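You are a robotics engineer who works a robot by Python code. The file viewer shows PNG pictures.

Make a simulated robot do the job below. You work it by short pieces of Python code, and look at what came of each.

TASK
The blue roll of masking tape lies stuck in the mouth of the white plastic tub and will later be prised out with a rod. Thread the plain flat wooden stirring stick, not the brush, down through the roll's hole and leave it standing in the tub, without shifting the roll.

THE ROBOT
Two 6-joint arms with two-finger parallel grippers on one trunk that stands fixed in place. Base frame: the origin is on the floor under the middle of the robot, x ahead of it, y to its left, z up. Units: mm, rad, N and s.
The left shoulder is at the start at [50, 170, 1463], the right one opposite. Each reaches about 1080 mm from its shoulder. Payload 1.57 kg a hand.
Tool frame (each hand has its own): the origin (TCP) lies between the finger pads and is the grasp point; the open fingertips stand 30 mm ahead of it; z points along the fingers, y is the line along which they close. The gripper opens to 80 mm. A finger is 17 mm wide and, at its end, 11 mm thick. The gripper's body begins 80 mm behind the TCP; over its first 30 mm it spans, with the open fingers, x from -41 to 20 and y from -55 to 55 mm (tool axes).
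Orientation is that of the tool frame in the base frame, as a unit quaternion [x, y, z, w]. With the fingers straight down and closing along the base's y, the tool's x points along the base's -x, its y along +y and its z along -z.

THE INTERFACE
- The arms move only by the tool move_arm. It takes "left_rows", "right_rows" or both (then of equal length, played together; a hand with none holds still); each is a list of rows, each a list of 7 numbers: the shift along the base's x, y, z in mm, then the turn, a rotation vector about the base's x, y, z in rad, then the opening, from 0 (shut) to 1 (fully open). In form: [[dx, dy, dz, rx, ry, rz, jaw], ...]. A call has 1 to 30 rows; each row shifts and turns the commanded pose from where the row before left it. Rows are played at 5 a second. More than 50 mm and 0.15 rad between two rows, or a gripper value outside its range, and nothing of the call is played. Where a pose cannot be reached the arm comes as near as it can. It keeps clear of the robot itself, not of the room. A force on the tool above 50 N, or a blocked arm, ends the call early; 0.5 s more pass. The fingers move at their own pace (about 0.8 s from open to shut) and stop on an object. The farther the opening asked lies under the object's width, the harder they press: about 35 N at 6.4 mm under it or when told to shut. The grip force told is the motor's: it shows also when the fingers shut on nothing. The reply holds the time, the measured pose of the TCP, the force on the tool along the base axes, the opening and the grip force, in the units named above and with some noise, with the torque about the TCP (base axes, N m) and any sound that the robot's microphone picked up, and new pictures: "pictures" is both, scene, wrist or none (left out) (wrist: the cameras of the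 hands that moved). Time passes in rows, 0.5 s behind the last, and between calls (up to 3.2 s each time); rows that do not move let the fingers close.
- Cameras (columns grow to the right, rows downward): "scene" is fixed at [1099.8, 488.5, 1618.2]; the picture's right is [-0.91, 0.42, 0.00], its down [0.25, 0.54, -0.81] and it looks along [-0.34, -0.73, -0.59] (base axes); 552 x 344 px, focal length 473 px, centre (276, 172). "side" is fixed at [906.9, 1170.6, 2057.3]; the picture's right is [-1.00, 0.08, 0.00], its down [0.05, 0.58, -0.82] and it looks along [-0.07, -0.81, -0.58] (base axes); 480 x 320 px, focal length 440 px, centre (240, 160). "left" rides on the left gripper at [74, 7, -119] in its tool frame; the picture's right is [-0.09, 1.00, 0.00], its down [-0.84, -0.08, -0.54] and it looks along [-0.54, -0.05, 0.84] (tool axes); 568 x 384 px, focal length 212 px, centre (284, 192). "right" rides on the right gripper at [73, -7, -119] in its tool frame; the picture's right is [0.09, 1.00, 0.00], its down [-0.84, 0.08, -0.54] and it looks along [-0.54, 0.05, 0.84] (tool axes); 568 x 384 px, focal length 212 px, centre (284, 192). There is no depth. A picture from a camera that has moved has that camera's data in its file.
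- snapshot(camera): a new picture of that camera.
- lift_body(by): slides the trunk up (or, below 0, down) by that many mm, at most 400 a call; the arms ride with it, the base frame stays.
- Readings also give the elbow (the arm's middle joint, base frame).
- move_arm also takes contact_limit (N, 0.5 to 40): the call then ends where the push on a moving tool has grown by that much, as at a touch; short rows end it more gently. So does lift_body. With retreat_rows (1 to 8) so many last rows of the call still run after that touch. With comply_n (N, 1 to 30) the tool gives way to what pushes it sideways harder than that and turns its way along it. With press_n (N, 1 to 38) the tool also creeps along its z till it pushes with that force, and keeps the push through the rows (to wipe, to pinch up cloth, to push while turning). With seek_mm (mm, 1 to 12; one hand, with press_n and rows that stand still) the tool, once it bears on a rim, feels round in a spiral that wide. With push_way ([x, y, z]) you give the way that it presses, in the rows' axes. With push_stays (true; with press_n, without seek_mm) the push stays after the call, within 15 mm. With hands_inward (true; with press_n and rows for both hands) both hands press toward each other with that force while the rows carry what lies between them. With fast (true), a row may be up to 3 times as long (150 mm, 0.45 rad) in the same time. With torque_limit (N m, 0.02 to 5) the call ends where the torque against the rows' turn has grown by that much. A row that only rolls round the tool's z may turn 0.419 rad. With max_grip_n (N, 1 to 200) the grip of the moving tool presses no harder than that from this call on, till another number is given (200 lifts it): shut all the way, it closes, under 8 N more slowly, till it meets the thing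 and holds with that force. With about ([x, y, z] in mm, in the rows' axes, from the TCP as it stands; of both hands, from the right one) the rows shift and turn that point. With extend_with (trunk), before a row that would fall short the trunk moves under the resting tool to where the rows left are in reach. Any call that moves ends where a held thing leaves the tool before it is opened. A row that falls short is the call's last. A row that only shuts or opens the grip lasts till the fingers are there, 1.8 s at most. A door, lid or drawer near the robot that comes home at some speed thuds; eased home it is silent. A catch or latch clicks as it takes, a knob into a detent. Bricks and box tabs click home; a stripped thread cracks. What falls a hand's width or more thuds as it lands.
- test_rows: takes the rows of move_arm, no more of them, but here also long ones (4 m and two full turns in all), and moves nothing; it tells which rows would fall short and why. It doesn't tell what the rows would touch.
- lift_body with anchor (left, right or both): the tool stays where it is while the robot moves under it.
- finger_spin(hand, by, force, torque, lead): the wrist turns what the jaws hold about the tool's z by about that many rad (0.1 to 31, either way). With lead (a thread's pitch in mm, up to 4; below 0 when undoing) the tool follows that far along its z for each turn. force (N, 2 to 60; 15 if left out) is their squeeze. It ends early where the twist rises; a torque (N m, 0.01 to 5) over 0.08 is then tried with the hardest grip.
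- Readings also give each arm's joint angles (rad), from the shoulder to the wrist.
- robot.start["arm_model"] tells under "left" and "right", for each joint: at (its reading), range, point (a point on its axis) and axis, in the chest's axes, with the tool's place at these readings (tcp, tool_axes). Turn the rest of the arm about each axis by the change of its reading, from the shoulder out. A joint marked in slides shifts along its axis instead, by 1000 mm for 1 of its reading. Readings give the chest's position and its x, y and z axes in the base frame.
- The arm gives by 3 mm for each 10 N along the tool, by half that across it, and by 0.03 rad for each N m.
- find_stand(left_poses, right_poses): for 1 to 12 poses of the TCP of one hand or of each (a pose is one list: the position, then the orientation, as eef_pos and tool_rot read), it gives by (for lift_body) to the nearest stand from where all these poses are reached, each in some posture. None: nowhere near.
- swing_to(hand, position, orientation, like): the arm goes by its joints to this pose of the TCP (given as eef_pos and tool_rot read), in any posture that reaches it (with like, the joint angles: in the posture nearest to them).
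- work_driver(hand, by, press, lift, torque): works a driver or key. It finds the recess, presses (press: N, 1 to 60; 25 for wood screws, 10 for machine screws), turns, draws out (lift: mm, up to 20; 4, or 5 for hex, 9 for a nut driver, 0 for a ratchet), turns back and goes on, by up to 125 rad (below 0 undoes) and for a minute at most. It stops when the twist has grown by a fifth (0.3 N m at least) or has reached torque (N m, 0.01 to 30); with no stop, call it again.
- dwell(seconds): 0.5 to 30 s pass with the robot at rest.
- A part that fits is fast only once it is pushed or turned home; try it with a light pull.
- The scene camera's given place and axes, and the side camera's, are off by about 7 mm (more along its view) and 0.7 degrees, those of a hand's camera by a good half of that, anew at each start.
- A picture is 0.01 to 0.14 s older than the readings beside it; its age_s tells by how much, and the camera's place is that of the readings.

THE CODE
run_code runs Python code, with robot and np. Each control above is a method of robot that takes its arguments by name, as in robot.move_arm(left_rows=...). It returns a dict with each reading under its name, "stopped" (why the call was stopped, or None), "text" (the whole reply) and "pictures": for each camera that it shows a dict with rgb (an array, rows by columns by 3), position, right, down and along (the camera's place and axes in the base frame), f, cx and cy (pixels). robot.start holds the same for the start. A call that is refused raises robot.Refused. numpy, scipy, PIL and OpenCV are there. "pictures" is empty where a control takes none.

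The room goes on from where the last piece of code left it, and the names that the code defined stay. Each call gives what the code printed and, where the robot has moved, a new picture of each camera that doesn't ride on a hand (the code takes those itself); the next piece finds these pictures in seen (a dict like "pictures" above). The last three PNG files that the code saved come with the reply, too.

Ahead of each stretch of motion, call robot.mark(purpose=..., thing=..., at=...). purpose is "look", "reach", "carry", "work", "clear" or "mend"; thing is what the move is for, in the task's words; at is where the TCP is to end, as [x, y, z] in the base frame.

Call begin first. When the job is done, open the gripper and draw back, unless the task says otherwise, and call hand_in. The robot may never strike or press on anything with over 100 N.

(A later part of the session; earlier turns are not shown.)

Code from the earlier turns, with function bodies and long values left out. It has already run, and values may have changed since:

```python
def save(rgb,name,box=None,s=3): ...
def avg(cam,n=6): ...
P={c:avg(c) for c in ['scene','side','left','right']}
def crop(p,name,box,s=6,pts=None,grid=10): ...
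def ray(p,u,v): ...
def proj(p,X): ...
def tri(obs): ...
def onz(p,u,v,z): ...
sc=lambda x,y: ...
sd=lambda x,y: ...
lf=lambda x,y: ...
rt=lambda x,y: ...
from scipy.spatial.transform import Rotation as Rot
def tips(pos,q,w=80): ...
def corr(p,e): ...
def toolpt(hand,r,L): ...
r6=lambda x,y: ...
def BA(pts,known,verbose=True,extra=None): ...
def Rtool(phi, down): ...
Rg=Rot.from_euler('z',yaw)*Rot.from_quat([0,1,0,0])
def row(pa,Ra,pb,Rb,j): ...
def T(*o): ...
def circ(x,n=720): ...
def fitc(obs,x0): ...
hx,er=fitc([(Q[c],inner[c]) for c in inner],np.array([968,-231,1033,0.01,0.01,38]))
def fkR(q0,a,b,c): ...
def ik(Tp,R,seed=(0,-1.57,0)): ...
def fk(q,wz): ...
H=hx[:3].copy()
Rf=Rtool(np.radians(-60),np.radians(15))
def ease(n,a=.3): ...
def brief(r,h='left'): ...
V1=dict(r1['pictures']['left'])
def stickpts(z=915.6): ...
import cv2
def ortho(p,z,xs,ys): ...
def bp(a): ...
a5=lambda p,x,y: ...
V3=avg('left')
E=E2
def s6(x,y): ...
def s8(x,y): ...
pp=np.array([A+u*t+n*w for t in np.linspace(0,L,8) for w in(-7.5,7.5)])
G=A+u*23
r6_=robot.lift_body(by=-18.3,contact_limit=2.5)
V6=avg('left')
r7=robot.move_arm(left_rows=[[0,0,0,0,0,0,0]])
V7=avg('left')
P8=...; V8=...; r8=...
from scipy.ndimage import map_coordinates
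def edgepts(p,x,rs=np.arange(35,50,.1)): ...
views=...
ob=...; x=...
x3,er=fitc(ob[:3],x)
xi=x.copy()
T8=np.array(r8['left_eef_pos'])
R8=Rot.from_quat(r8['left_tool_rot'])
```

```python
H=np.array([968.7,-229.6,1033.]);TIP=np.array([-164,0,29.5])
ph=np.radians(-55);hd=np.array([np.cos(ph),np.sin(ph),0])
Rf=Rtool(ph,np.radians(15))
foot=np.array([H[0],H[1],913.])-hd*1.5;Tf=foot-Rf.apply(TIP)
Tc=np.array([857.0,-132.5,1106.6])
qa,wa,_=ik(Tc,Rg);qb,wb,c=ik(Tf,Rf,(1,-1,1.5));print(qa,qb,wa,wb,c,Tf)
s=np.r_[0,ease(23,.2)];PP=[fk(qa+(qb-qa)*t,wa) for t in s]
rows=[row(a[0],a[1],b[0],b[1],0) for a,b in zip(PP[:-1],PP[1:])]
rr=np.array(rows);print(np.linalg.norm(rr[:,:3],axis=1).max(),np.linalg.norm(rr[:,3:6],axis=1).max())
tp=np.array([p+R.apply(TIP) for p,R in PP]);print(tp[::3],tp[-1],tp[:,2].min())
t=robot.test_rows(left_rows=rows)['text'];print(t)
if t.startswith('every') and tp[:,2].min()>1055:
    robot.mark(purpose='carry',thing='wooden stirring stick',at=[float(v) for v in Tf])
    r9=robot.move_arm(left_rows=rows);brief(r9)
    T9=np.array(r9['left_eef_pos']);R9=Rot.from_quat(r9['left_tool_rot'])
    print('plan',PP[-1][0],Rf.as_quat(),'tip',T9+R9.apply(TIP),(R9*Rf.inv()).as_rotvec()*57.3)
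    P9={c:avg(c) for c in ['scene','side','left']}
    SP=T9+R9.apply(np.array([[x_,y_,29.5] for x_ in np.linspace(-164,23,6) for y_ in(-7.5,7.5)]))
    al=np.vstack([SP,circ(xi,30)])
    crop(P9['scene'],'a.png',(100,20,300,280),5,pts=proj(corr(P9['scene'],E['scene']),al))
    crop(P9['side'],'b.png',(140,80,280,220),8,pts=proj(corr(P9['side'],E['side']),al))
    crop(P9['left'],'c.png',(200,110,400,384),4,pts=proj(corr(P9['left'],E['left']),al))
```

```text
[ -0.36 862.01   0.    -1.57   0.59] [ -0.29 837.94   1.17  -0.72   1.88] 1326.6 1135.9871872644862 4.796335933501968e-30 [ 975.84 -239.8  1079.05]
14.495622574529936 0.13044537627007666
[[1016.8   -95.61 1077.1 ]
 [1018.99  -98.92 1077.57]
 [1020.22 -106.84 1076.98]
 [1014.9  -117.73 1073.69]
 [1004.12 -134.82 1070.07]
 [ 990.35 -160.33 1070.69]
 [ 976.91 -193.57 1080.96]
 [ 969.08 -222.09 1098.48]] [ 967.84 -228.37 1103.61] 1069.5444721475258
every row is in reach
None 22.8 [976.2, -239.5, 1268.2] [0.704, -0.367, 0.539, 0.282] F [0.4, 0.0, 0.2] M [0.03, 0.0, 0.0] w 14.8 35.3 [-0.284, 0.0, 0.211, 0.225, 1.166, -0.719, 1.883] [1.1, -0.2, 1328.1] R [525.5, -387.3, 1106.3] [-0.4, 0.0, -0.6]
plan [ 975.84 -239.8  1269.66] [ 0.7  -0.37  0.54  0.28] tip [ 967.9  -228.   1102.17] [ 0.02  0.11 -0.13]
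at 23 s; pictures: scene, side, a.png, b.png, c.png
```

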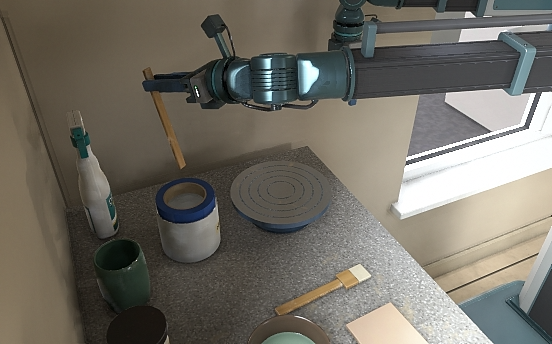

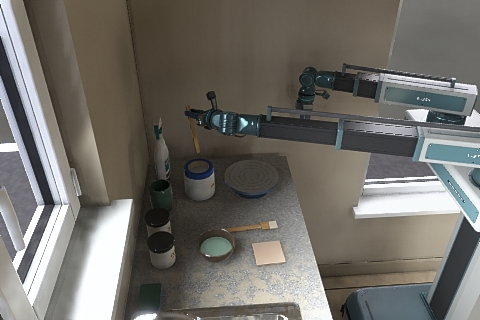

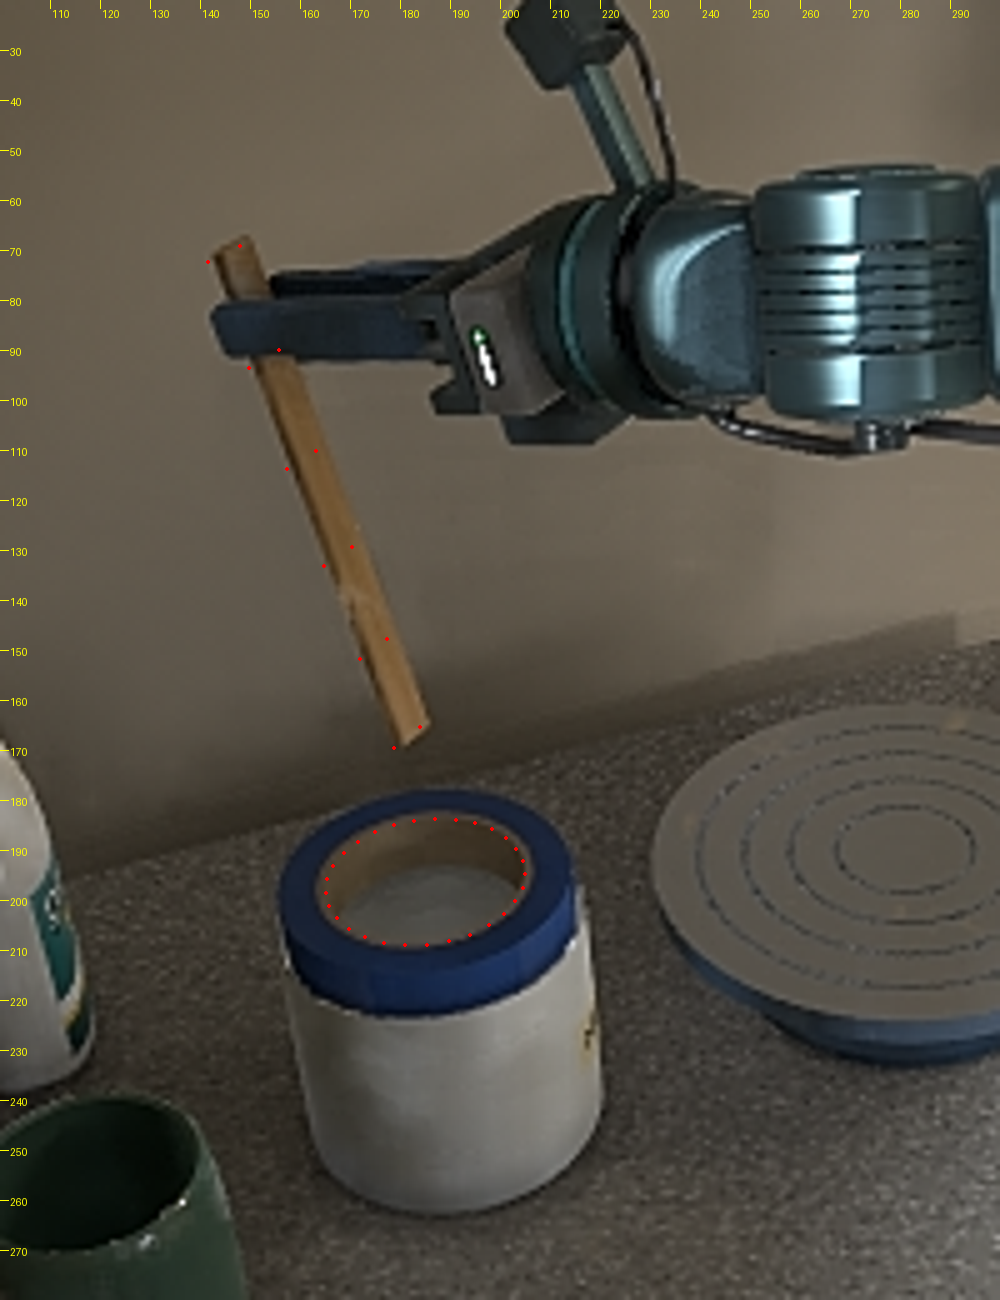

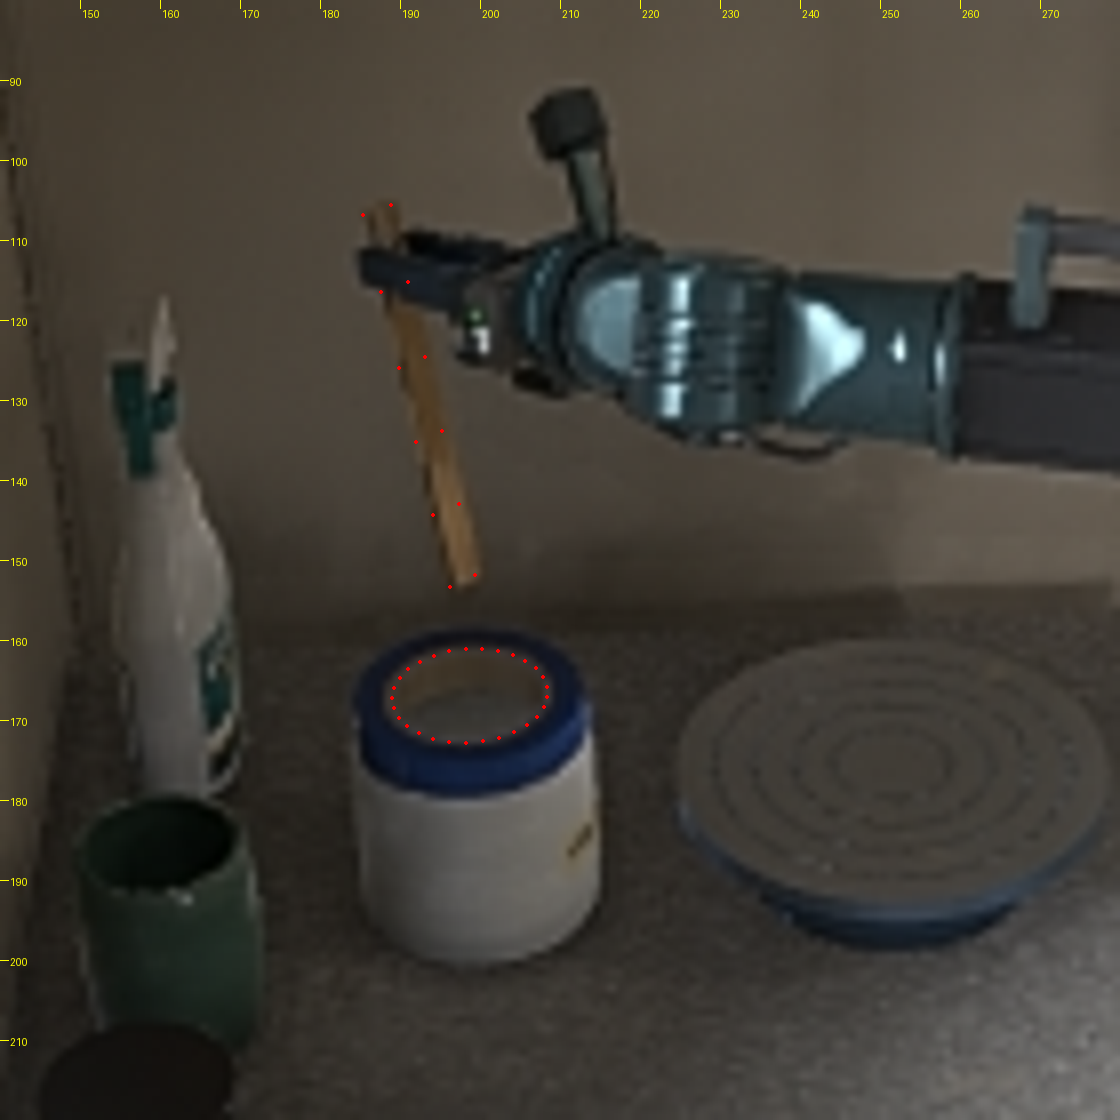

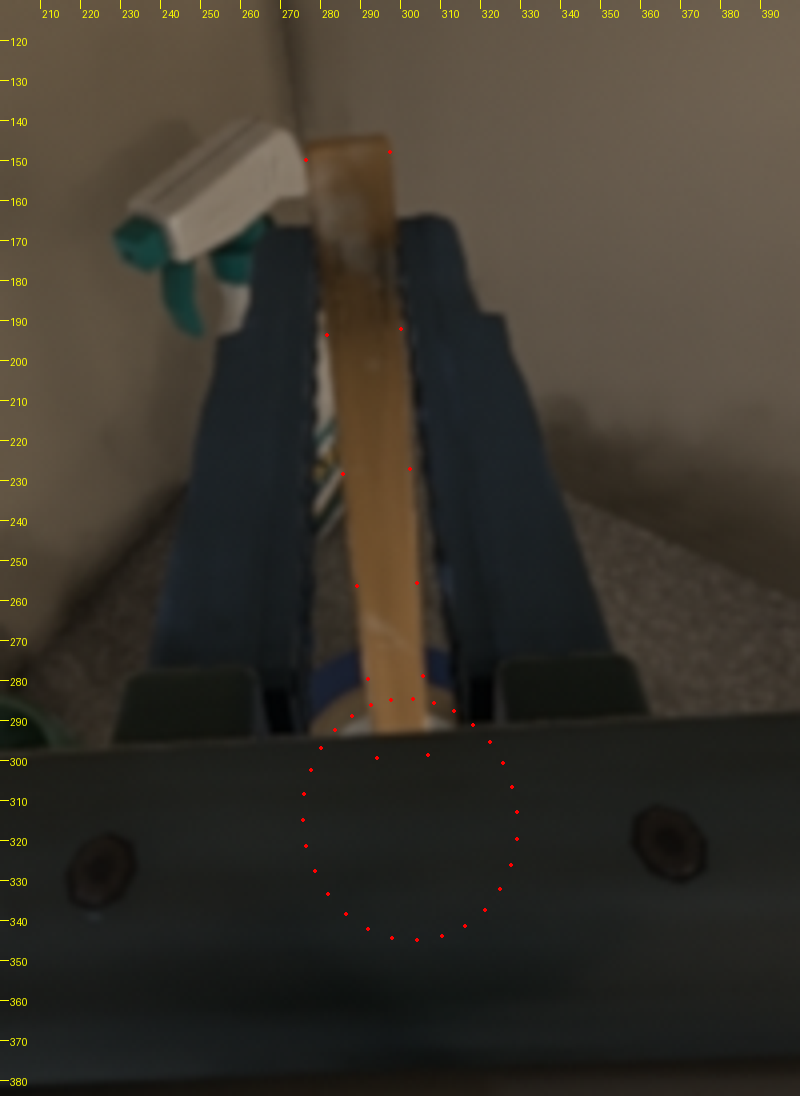

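```python
def look(r):
    T_=np.array(r['left_eef_pos']);R_=Rot.from_quat(r['left_tool_rot']);print('tip',T_+R_.apply(TIP))
    Pn={c:avg(c) for c in ['scene','side','left']}
    SP=T_+R_.apply(np.array([[x_,y_,29.5] for x_ in np.linspace(-164,23,6) for y_ in(-7.5,7.5)]))
    al=np.vstack([SP,circ(xi,30)])
    crop(Pn['scene'],'a.png',(120,100,280,280),6,pts=proj(corr(Pn['scene'],E['scene']),al))
    crop(Pn['side'],'b.png',(150,110,270,220),8,pts=proj(corr(Pn['side'],E['side']),al))
    crop(Pn['left'],'c.png',(200,110,400,330),5,pts=proj(corr(Pn['left'],E['left']),al))
    return Pn
r10=robot.lift_body(by=-105);brief(r10)
r11=robot.lift_body(by=-86,contact_limit=2.0);brief(r11)
P11=look(r11)
```

```text
None 24.5 [976.1, -238.4, 1165.5] [0.704, -0.368, 0.539, 0.282] F [0.8, 0.5, 0.0] M [0.01, -0.01, -0.01] w 14.8 34.9 [-0.284, 0.0, 0.211, 0.225, 1.166, -0.719, 1.883] [1.2, -0.7, 1223.7] R [524.4, -386.7, 1001.2] [0.3, 0.4, 0.6]
the force on the tool changed by as much as was asked; the commanded pose is now the measured one 30.2 [976.1, -240.9, 1080.9] [0.704, -0.367, 0.538, 0.282] F [0.0, 0.1, 1.9] M [0.02, 0.0, 0.01] w 14.8 34.8 [-0.284, 0.0, 0.211, 0.225, 1.162, -0.719, 1.885] [1.4, 0.4, 1140.9] R [524.8, -386.8, 919.8] [0.4, 0.4, -0.1]
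tip [ 967.57 -229.27  914.89]
at 32 s; pictures: scene, side, a.png, b.png, c.png
```

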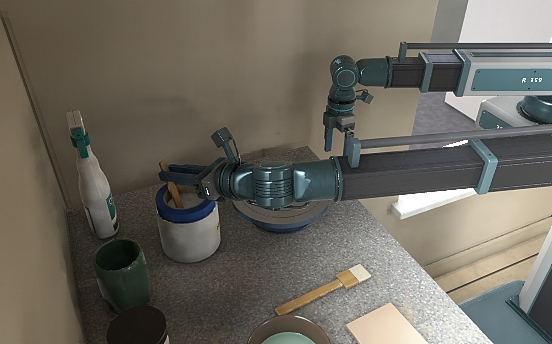

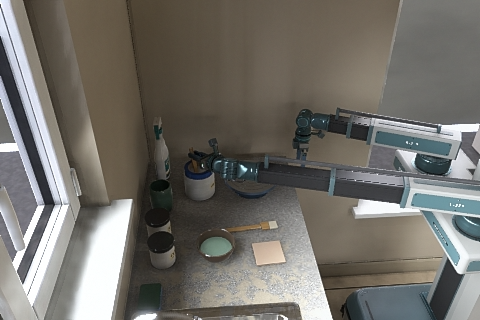

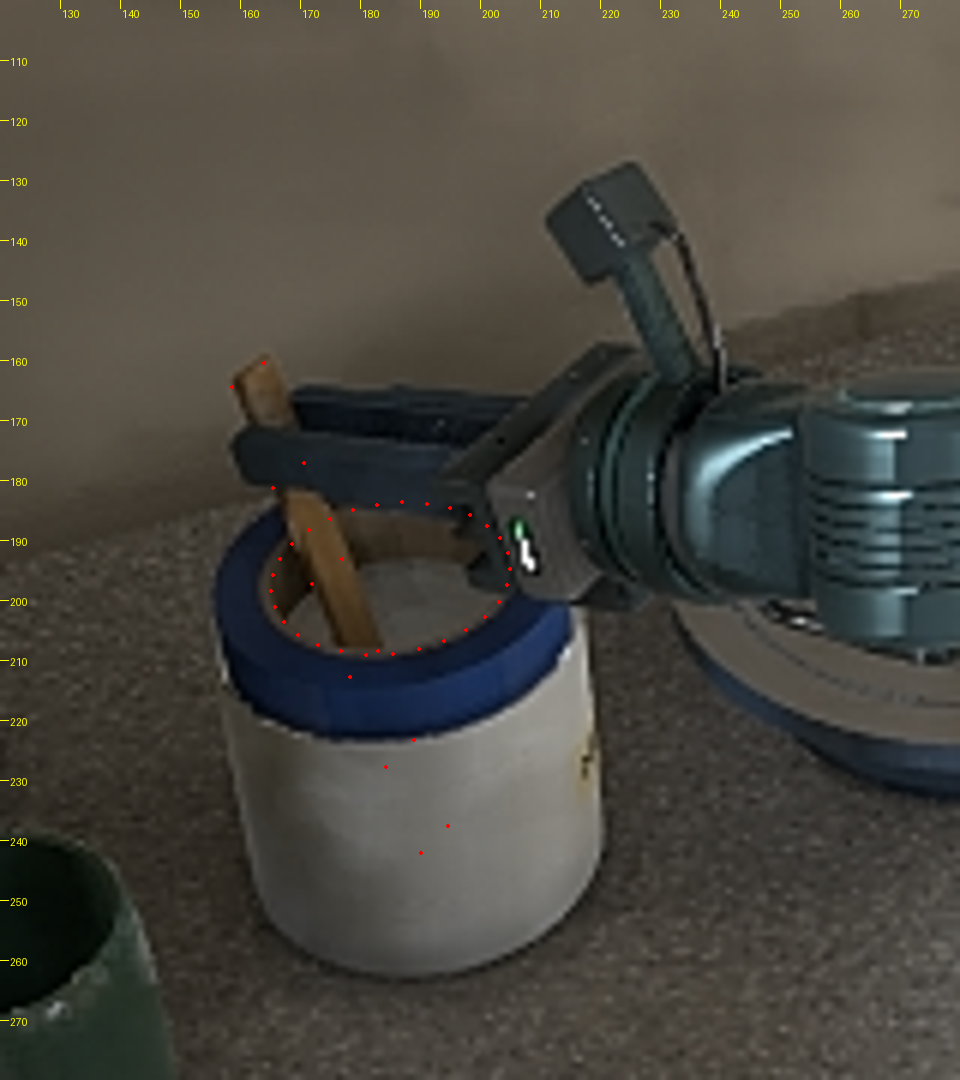

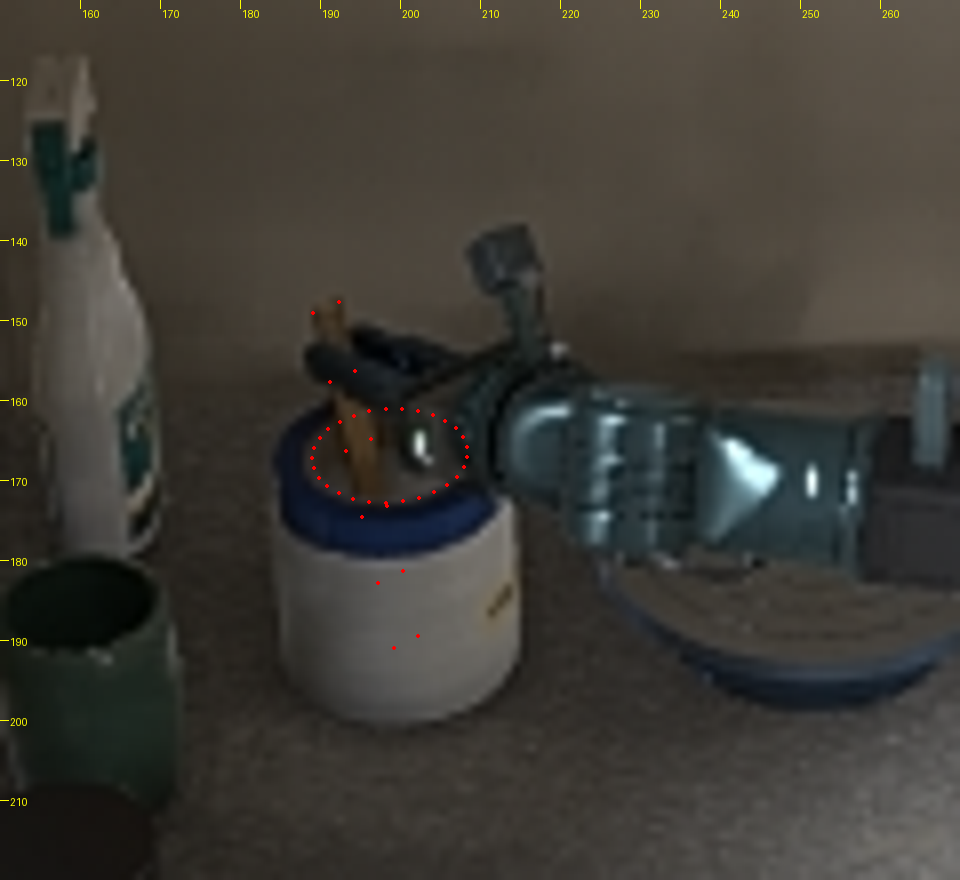

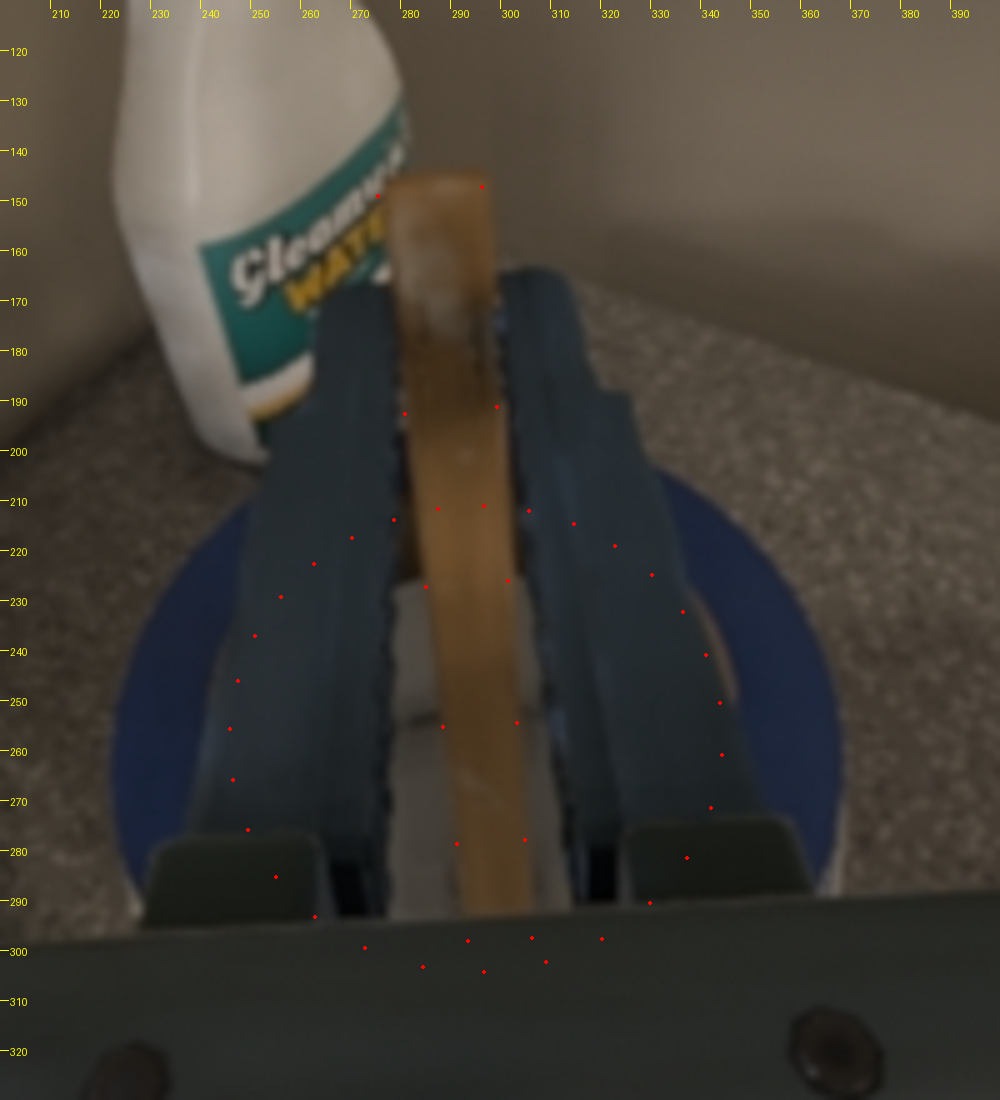

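```python
Tn=np.array(r11['left_eef_pos']);back=-hd*90
robot.mark(purpose='clear',thing='wooden stirring stick',at=[float(v) for v in Tn+back+[0,0,130]])
s=np.r_[0,ease(6)]
rows=[[0,0,0,0,0,0,.25],[0,0,0,0,0,0,.4],[0,0,0,0,0,0,.55]]+[list(map(float,np.r_[back*(b-a),0,0,0,.55+.45*b])) for a,b in zip(s[:-1],s[1:])]
t=robot.test_rows(left_rows=rows)['text'];print(t)
r12=robot.move_arm(left_rows=rows);brief(r12);print(r12['text'])
V12=avg('left');crop(V12,'c.png',(170,100,420,310),5,pts=proj(corr(V12,E['left']),circ(xi,30)))
if r12['stopped'] is None:
    r13=robot.lift_body(by=130);brief(r13)
P13={c:avg(c) for c in ['scene','side','left']}
crop(P13['scene'],'a.png',(120,130,280,280),7,pts=proj(corr(P13['scene'],E['scene']),circ(xi,30)))
crop(P13['left'],'b.png',(170,140,420,320),5,pts=proj(corr(P13['left'],E['left']),circ(xi,30)))
```

```text
every row is in reach
None 36.1 [923.0, -165.9, 1082.8] [0.705, -0.365, 0.539, 0.282] F [-0.5, 0.3, 0.0] M [-0.03, 0.02, 0.01] w 78.0 0.0 [-0.211, 0.0, 0.176, 0.19, 1.196, -0.787, 1.845] [1.5, 0.5, 1140.8] R [524.8, -386.7, 919.8] [0.4, 1.2, 0.4]
time_s: 36.1
left_eef_pos: [923.0, -165.9, 1082.8]
left_tool_rot: [0.705, -0.365, 0.539, 0.282]
left_contact_force: [-0.5, 0.3, 0.0]
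left_moment: [-0.03, 0.02, 0.01]
left_width: 78.0
left_finger_force: 0.0
left_joint angles: [-0.211, 0.0, 0.176, 0.19, 1.196, -0.787, 1.845]
left_elbow: [700.4, 30.3, 1141.9]
right_eef_pos: [524.8, -386.7, 919.8]
right_tool_rot: [0.0, 1.0, 0.001, -0.001]
right_contact_force: [0.4, 1.2, 0.4]
right_moment: [0.02, -0.03, -0.01]
right_width: 80.1
right_finger_force: 0.2
right_joint angles: [0.428, 0.0, 0.061, 0.058, 0.0, -1.571, -0.428]
right_elbow: [431.2, -343.1, 1139.4]
left joints allow a turn about the tool's z of: [4.712, -1.047]
trunk travel left (down, up): [-646.0, 324.0]
chest position: [1.5, 0.5, 1140.8]
chest axes: [[1.0, 0.0, -0.0014], [0.0, 1.0, 0.0006], [0.0014, -0.0006, 1.0]]
None 37.9 [923.1, -165.4, 1212.8] [0.704, -0.366, 0.539, 0.282] F [-1.0, 0.5, 0.0] M [0.02, 0.01, 0.02] w 78.0 0.1 [-0.211, 0.0, 0.176, 0.19, 1.197, -0.787, 1.843] [1.7, -0.4, 1271.2] R [524.3, -386.4, 1050.3] [0.4, -0.1, 0.3]
at 38 s; pictures: scene, side, c.png, a.png, b.png
```

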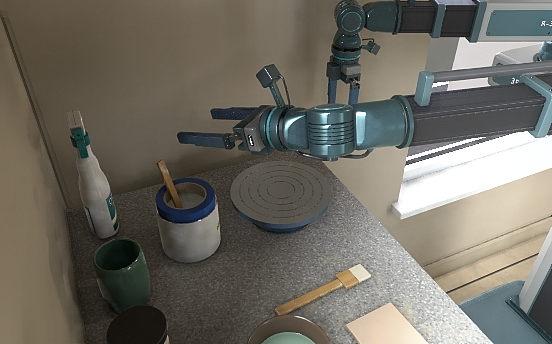

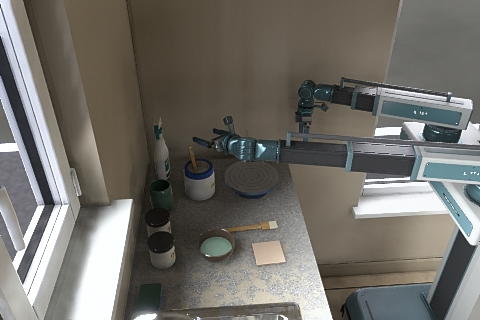

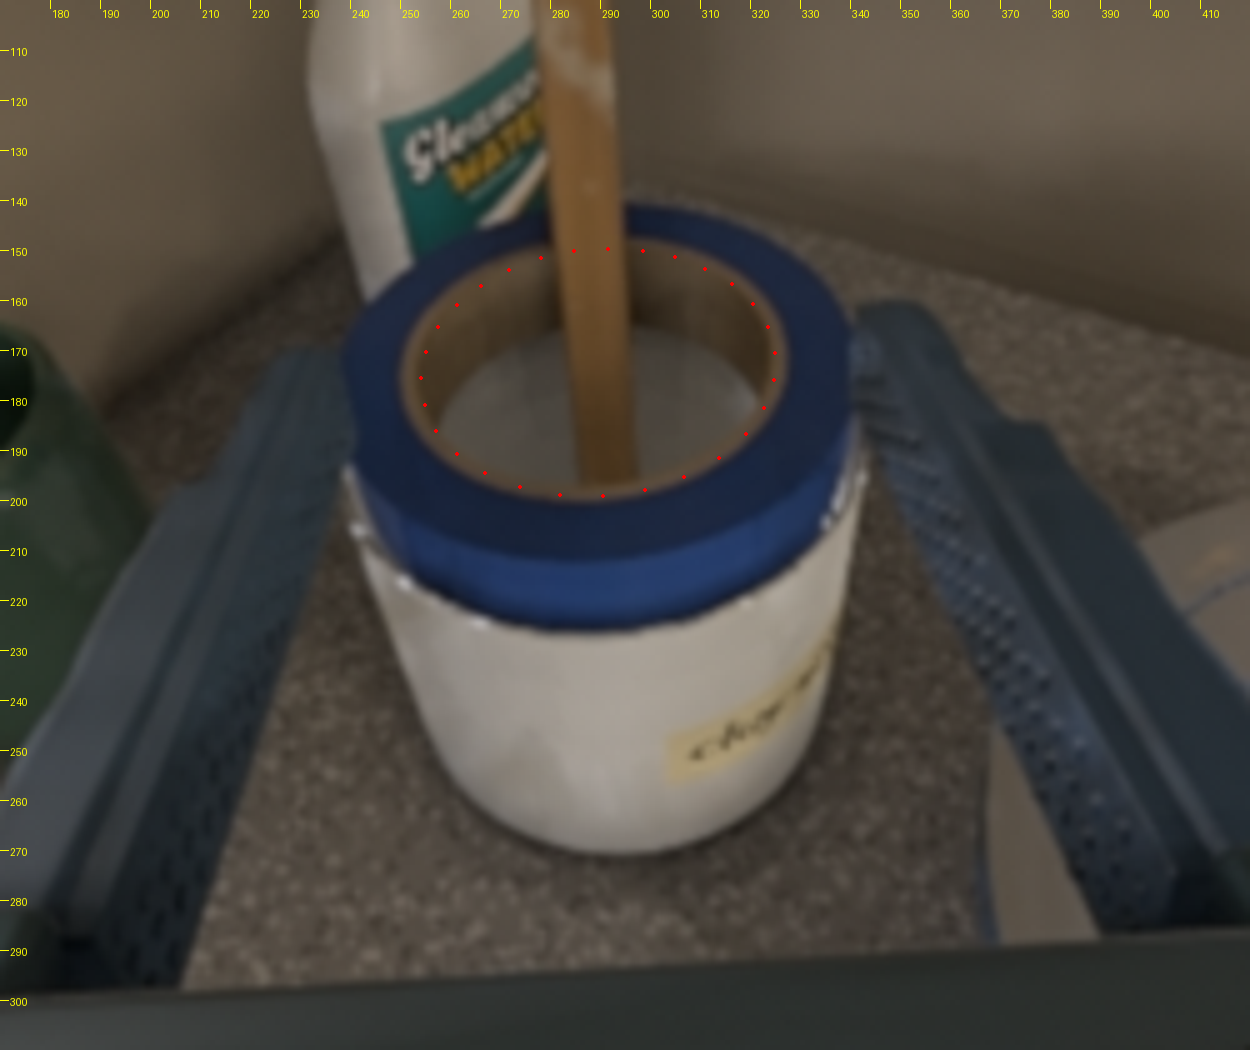

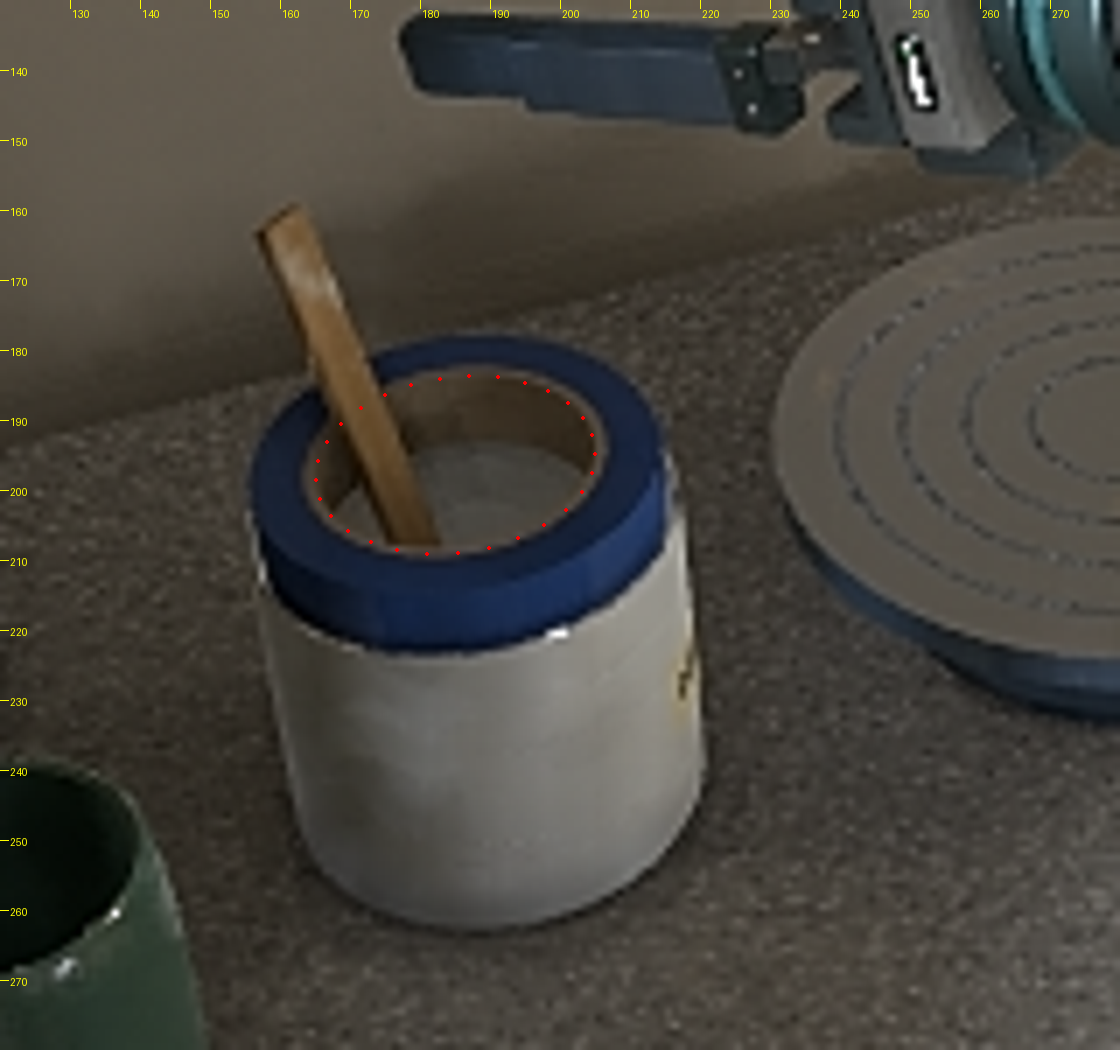

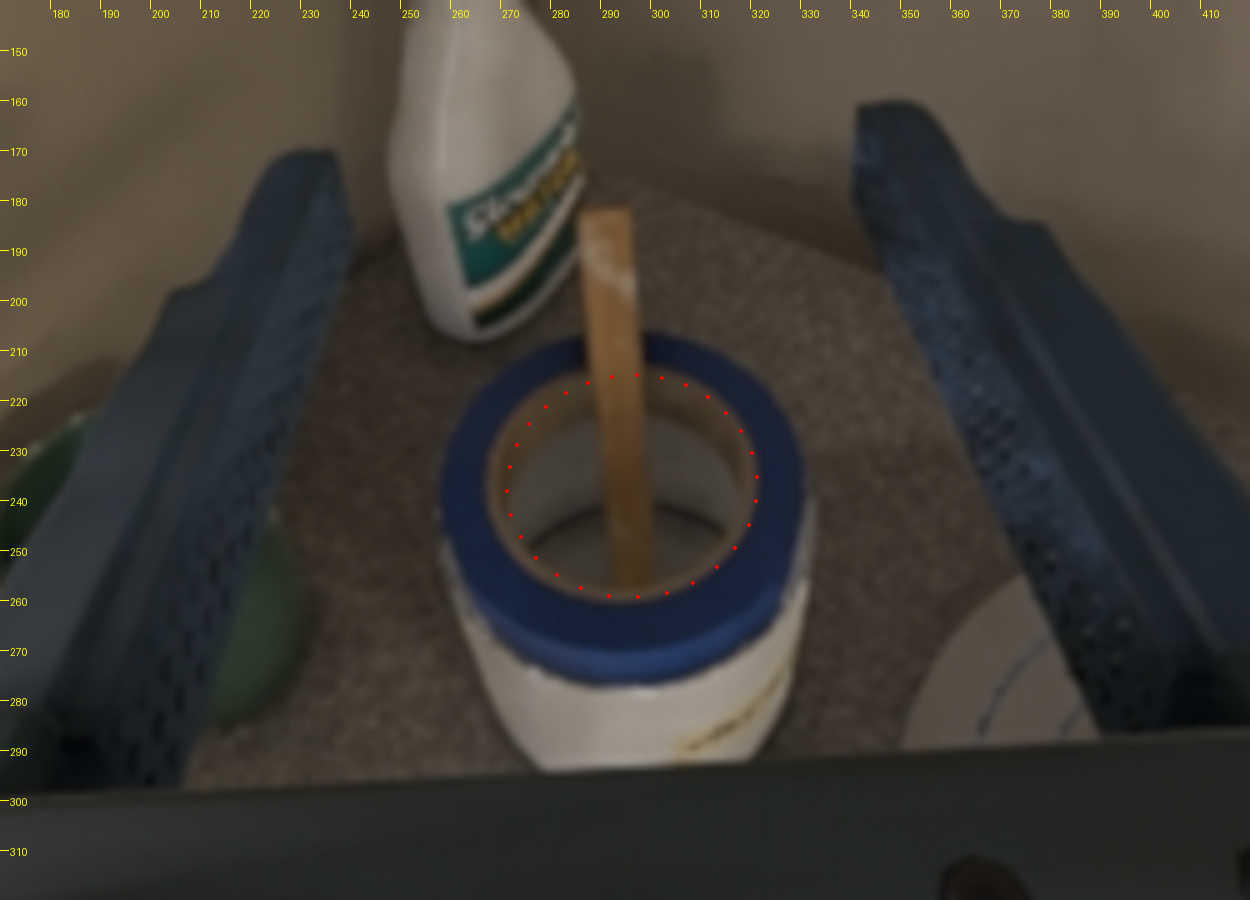

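```python
Pe=avg('scene',8)
def shift(box):
    a=np.float32(P['scene']['rgb'].mean(2))[box[1]:box[3],box[0]:box[2]];b=np.float32(Pe['rgb'].mean(2))[box[1]:box[3],box[0]:box[2]]
    cc,w=cv2.findTransformECC(a,b,np.eye(2,3,dtype=np.float32),cv2.MOTION_TRANSLATION,(3,100,1e-5),None,1);return round(cc,3),w[:,2]
for k,b in {'roll':(186,174,222,228),'tub':(152,226,224,268),'brush':(330,258,378,295),'turntable':(228,185,335,236),'cup':(90,235,152,305),'bottle':(62,105,122,240)}.items(): print(k,shift(b))
top,e=tri([(corr(P13['scene'],E['scene']),120+279/7,130+218/7),(corr(P13['left'],E['left']),170+605/5,140+208/5)]);print(top,e,np.degrees(np.arctan2(np.linalg.norm(top[:2]-[967.6,-229.3]),top[2]-914)))
```

```text
roll (0.971, array([ 0.15, -0.11], dtype=float32))
tub (0.997, array([0.12, 0.03], dtype=float32))
brush (0.995, array([-0.  , -0.01], dtype=float32))
turntable (0.988, array([-0.03, -0.02], dtype=float32))
cup (0.998, array([ 0.  , -0.01], dtype=float32))
bottle (0.993, array([-0.01,  0.03], dtype=float32))
[ 998.34 -270.14 1099.22] [array([-0.18, -0.2 ]), array([0.05, 0.35])] 15.427666383943928
at 38 s; pictures: none, as the robot has not moved
```

Request:
hand_in()

```text
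Handed in.
```

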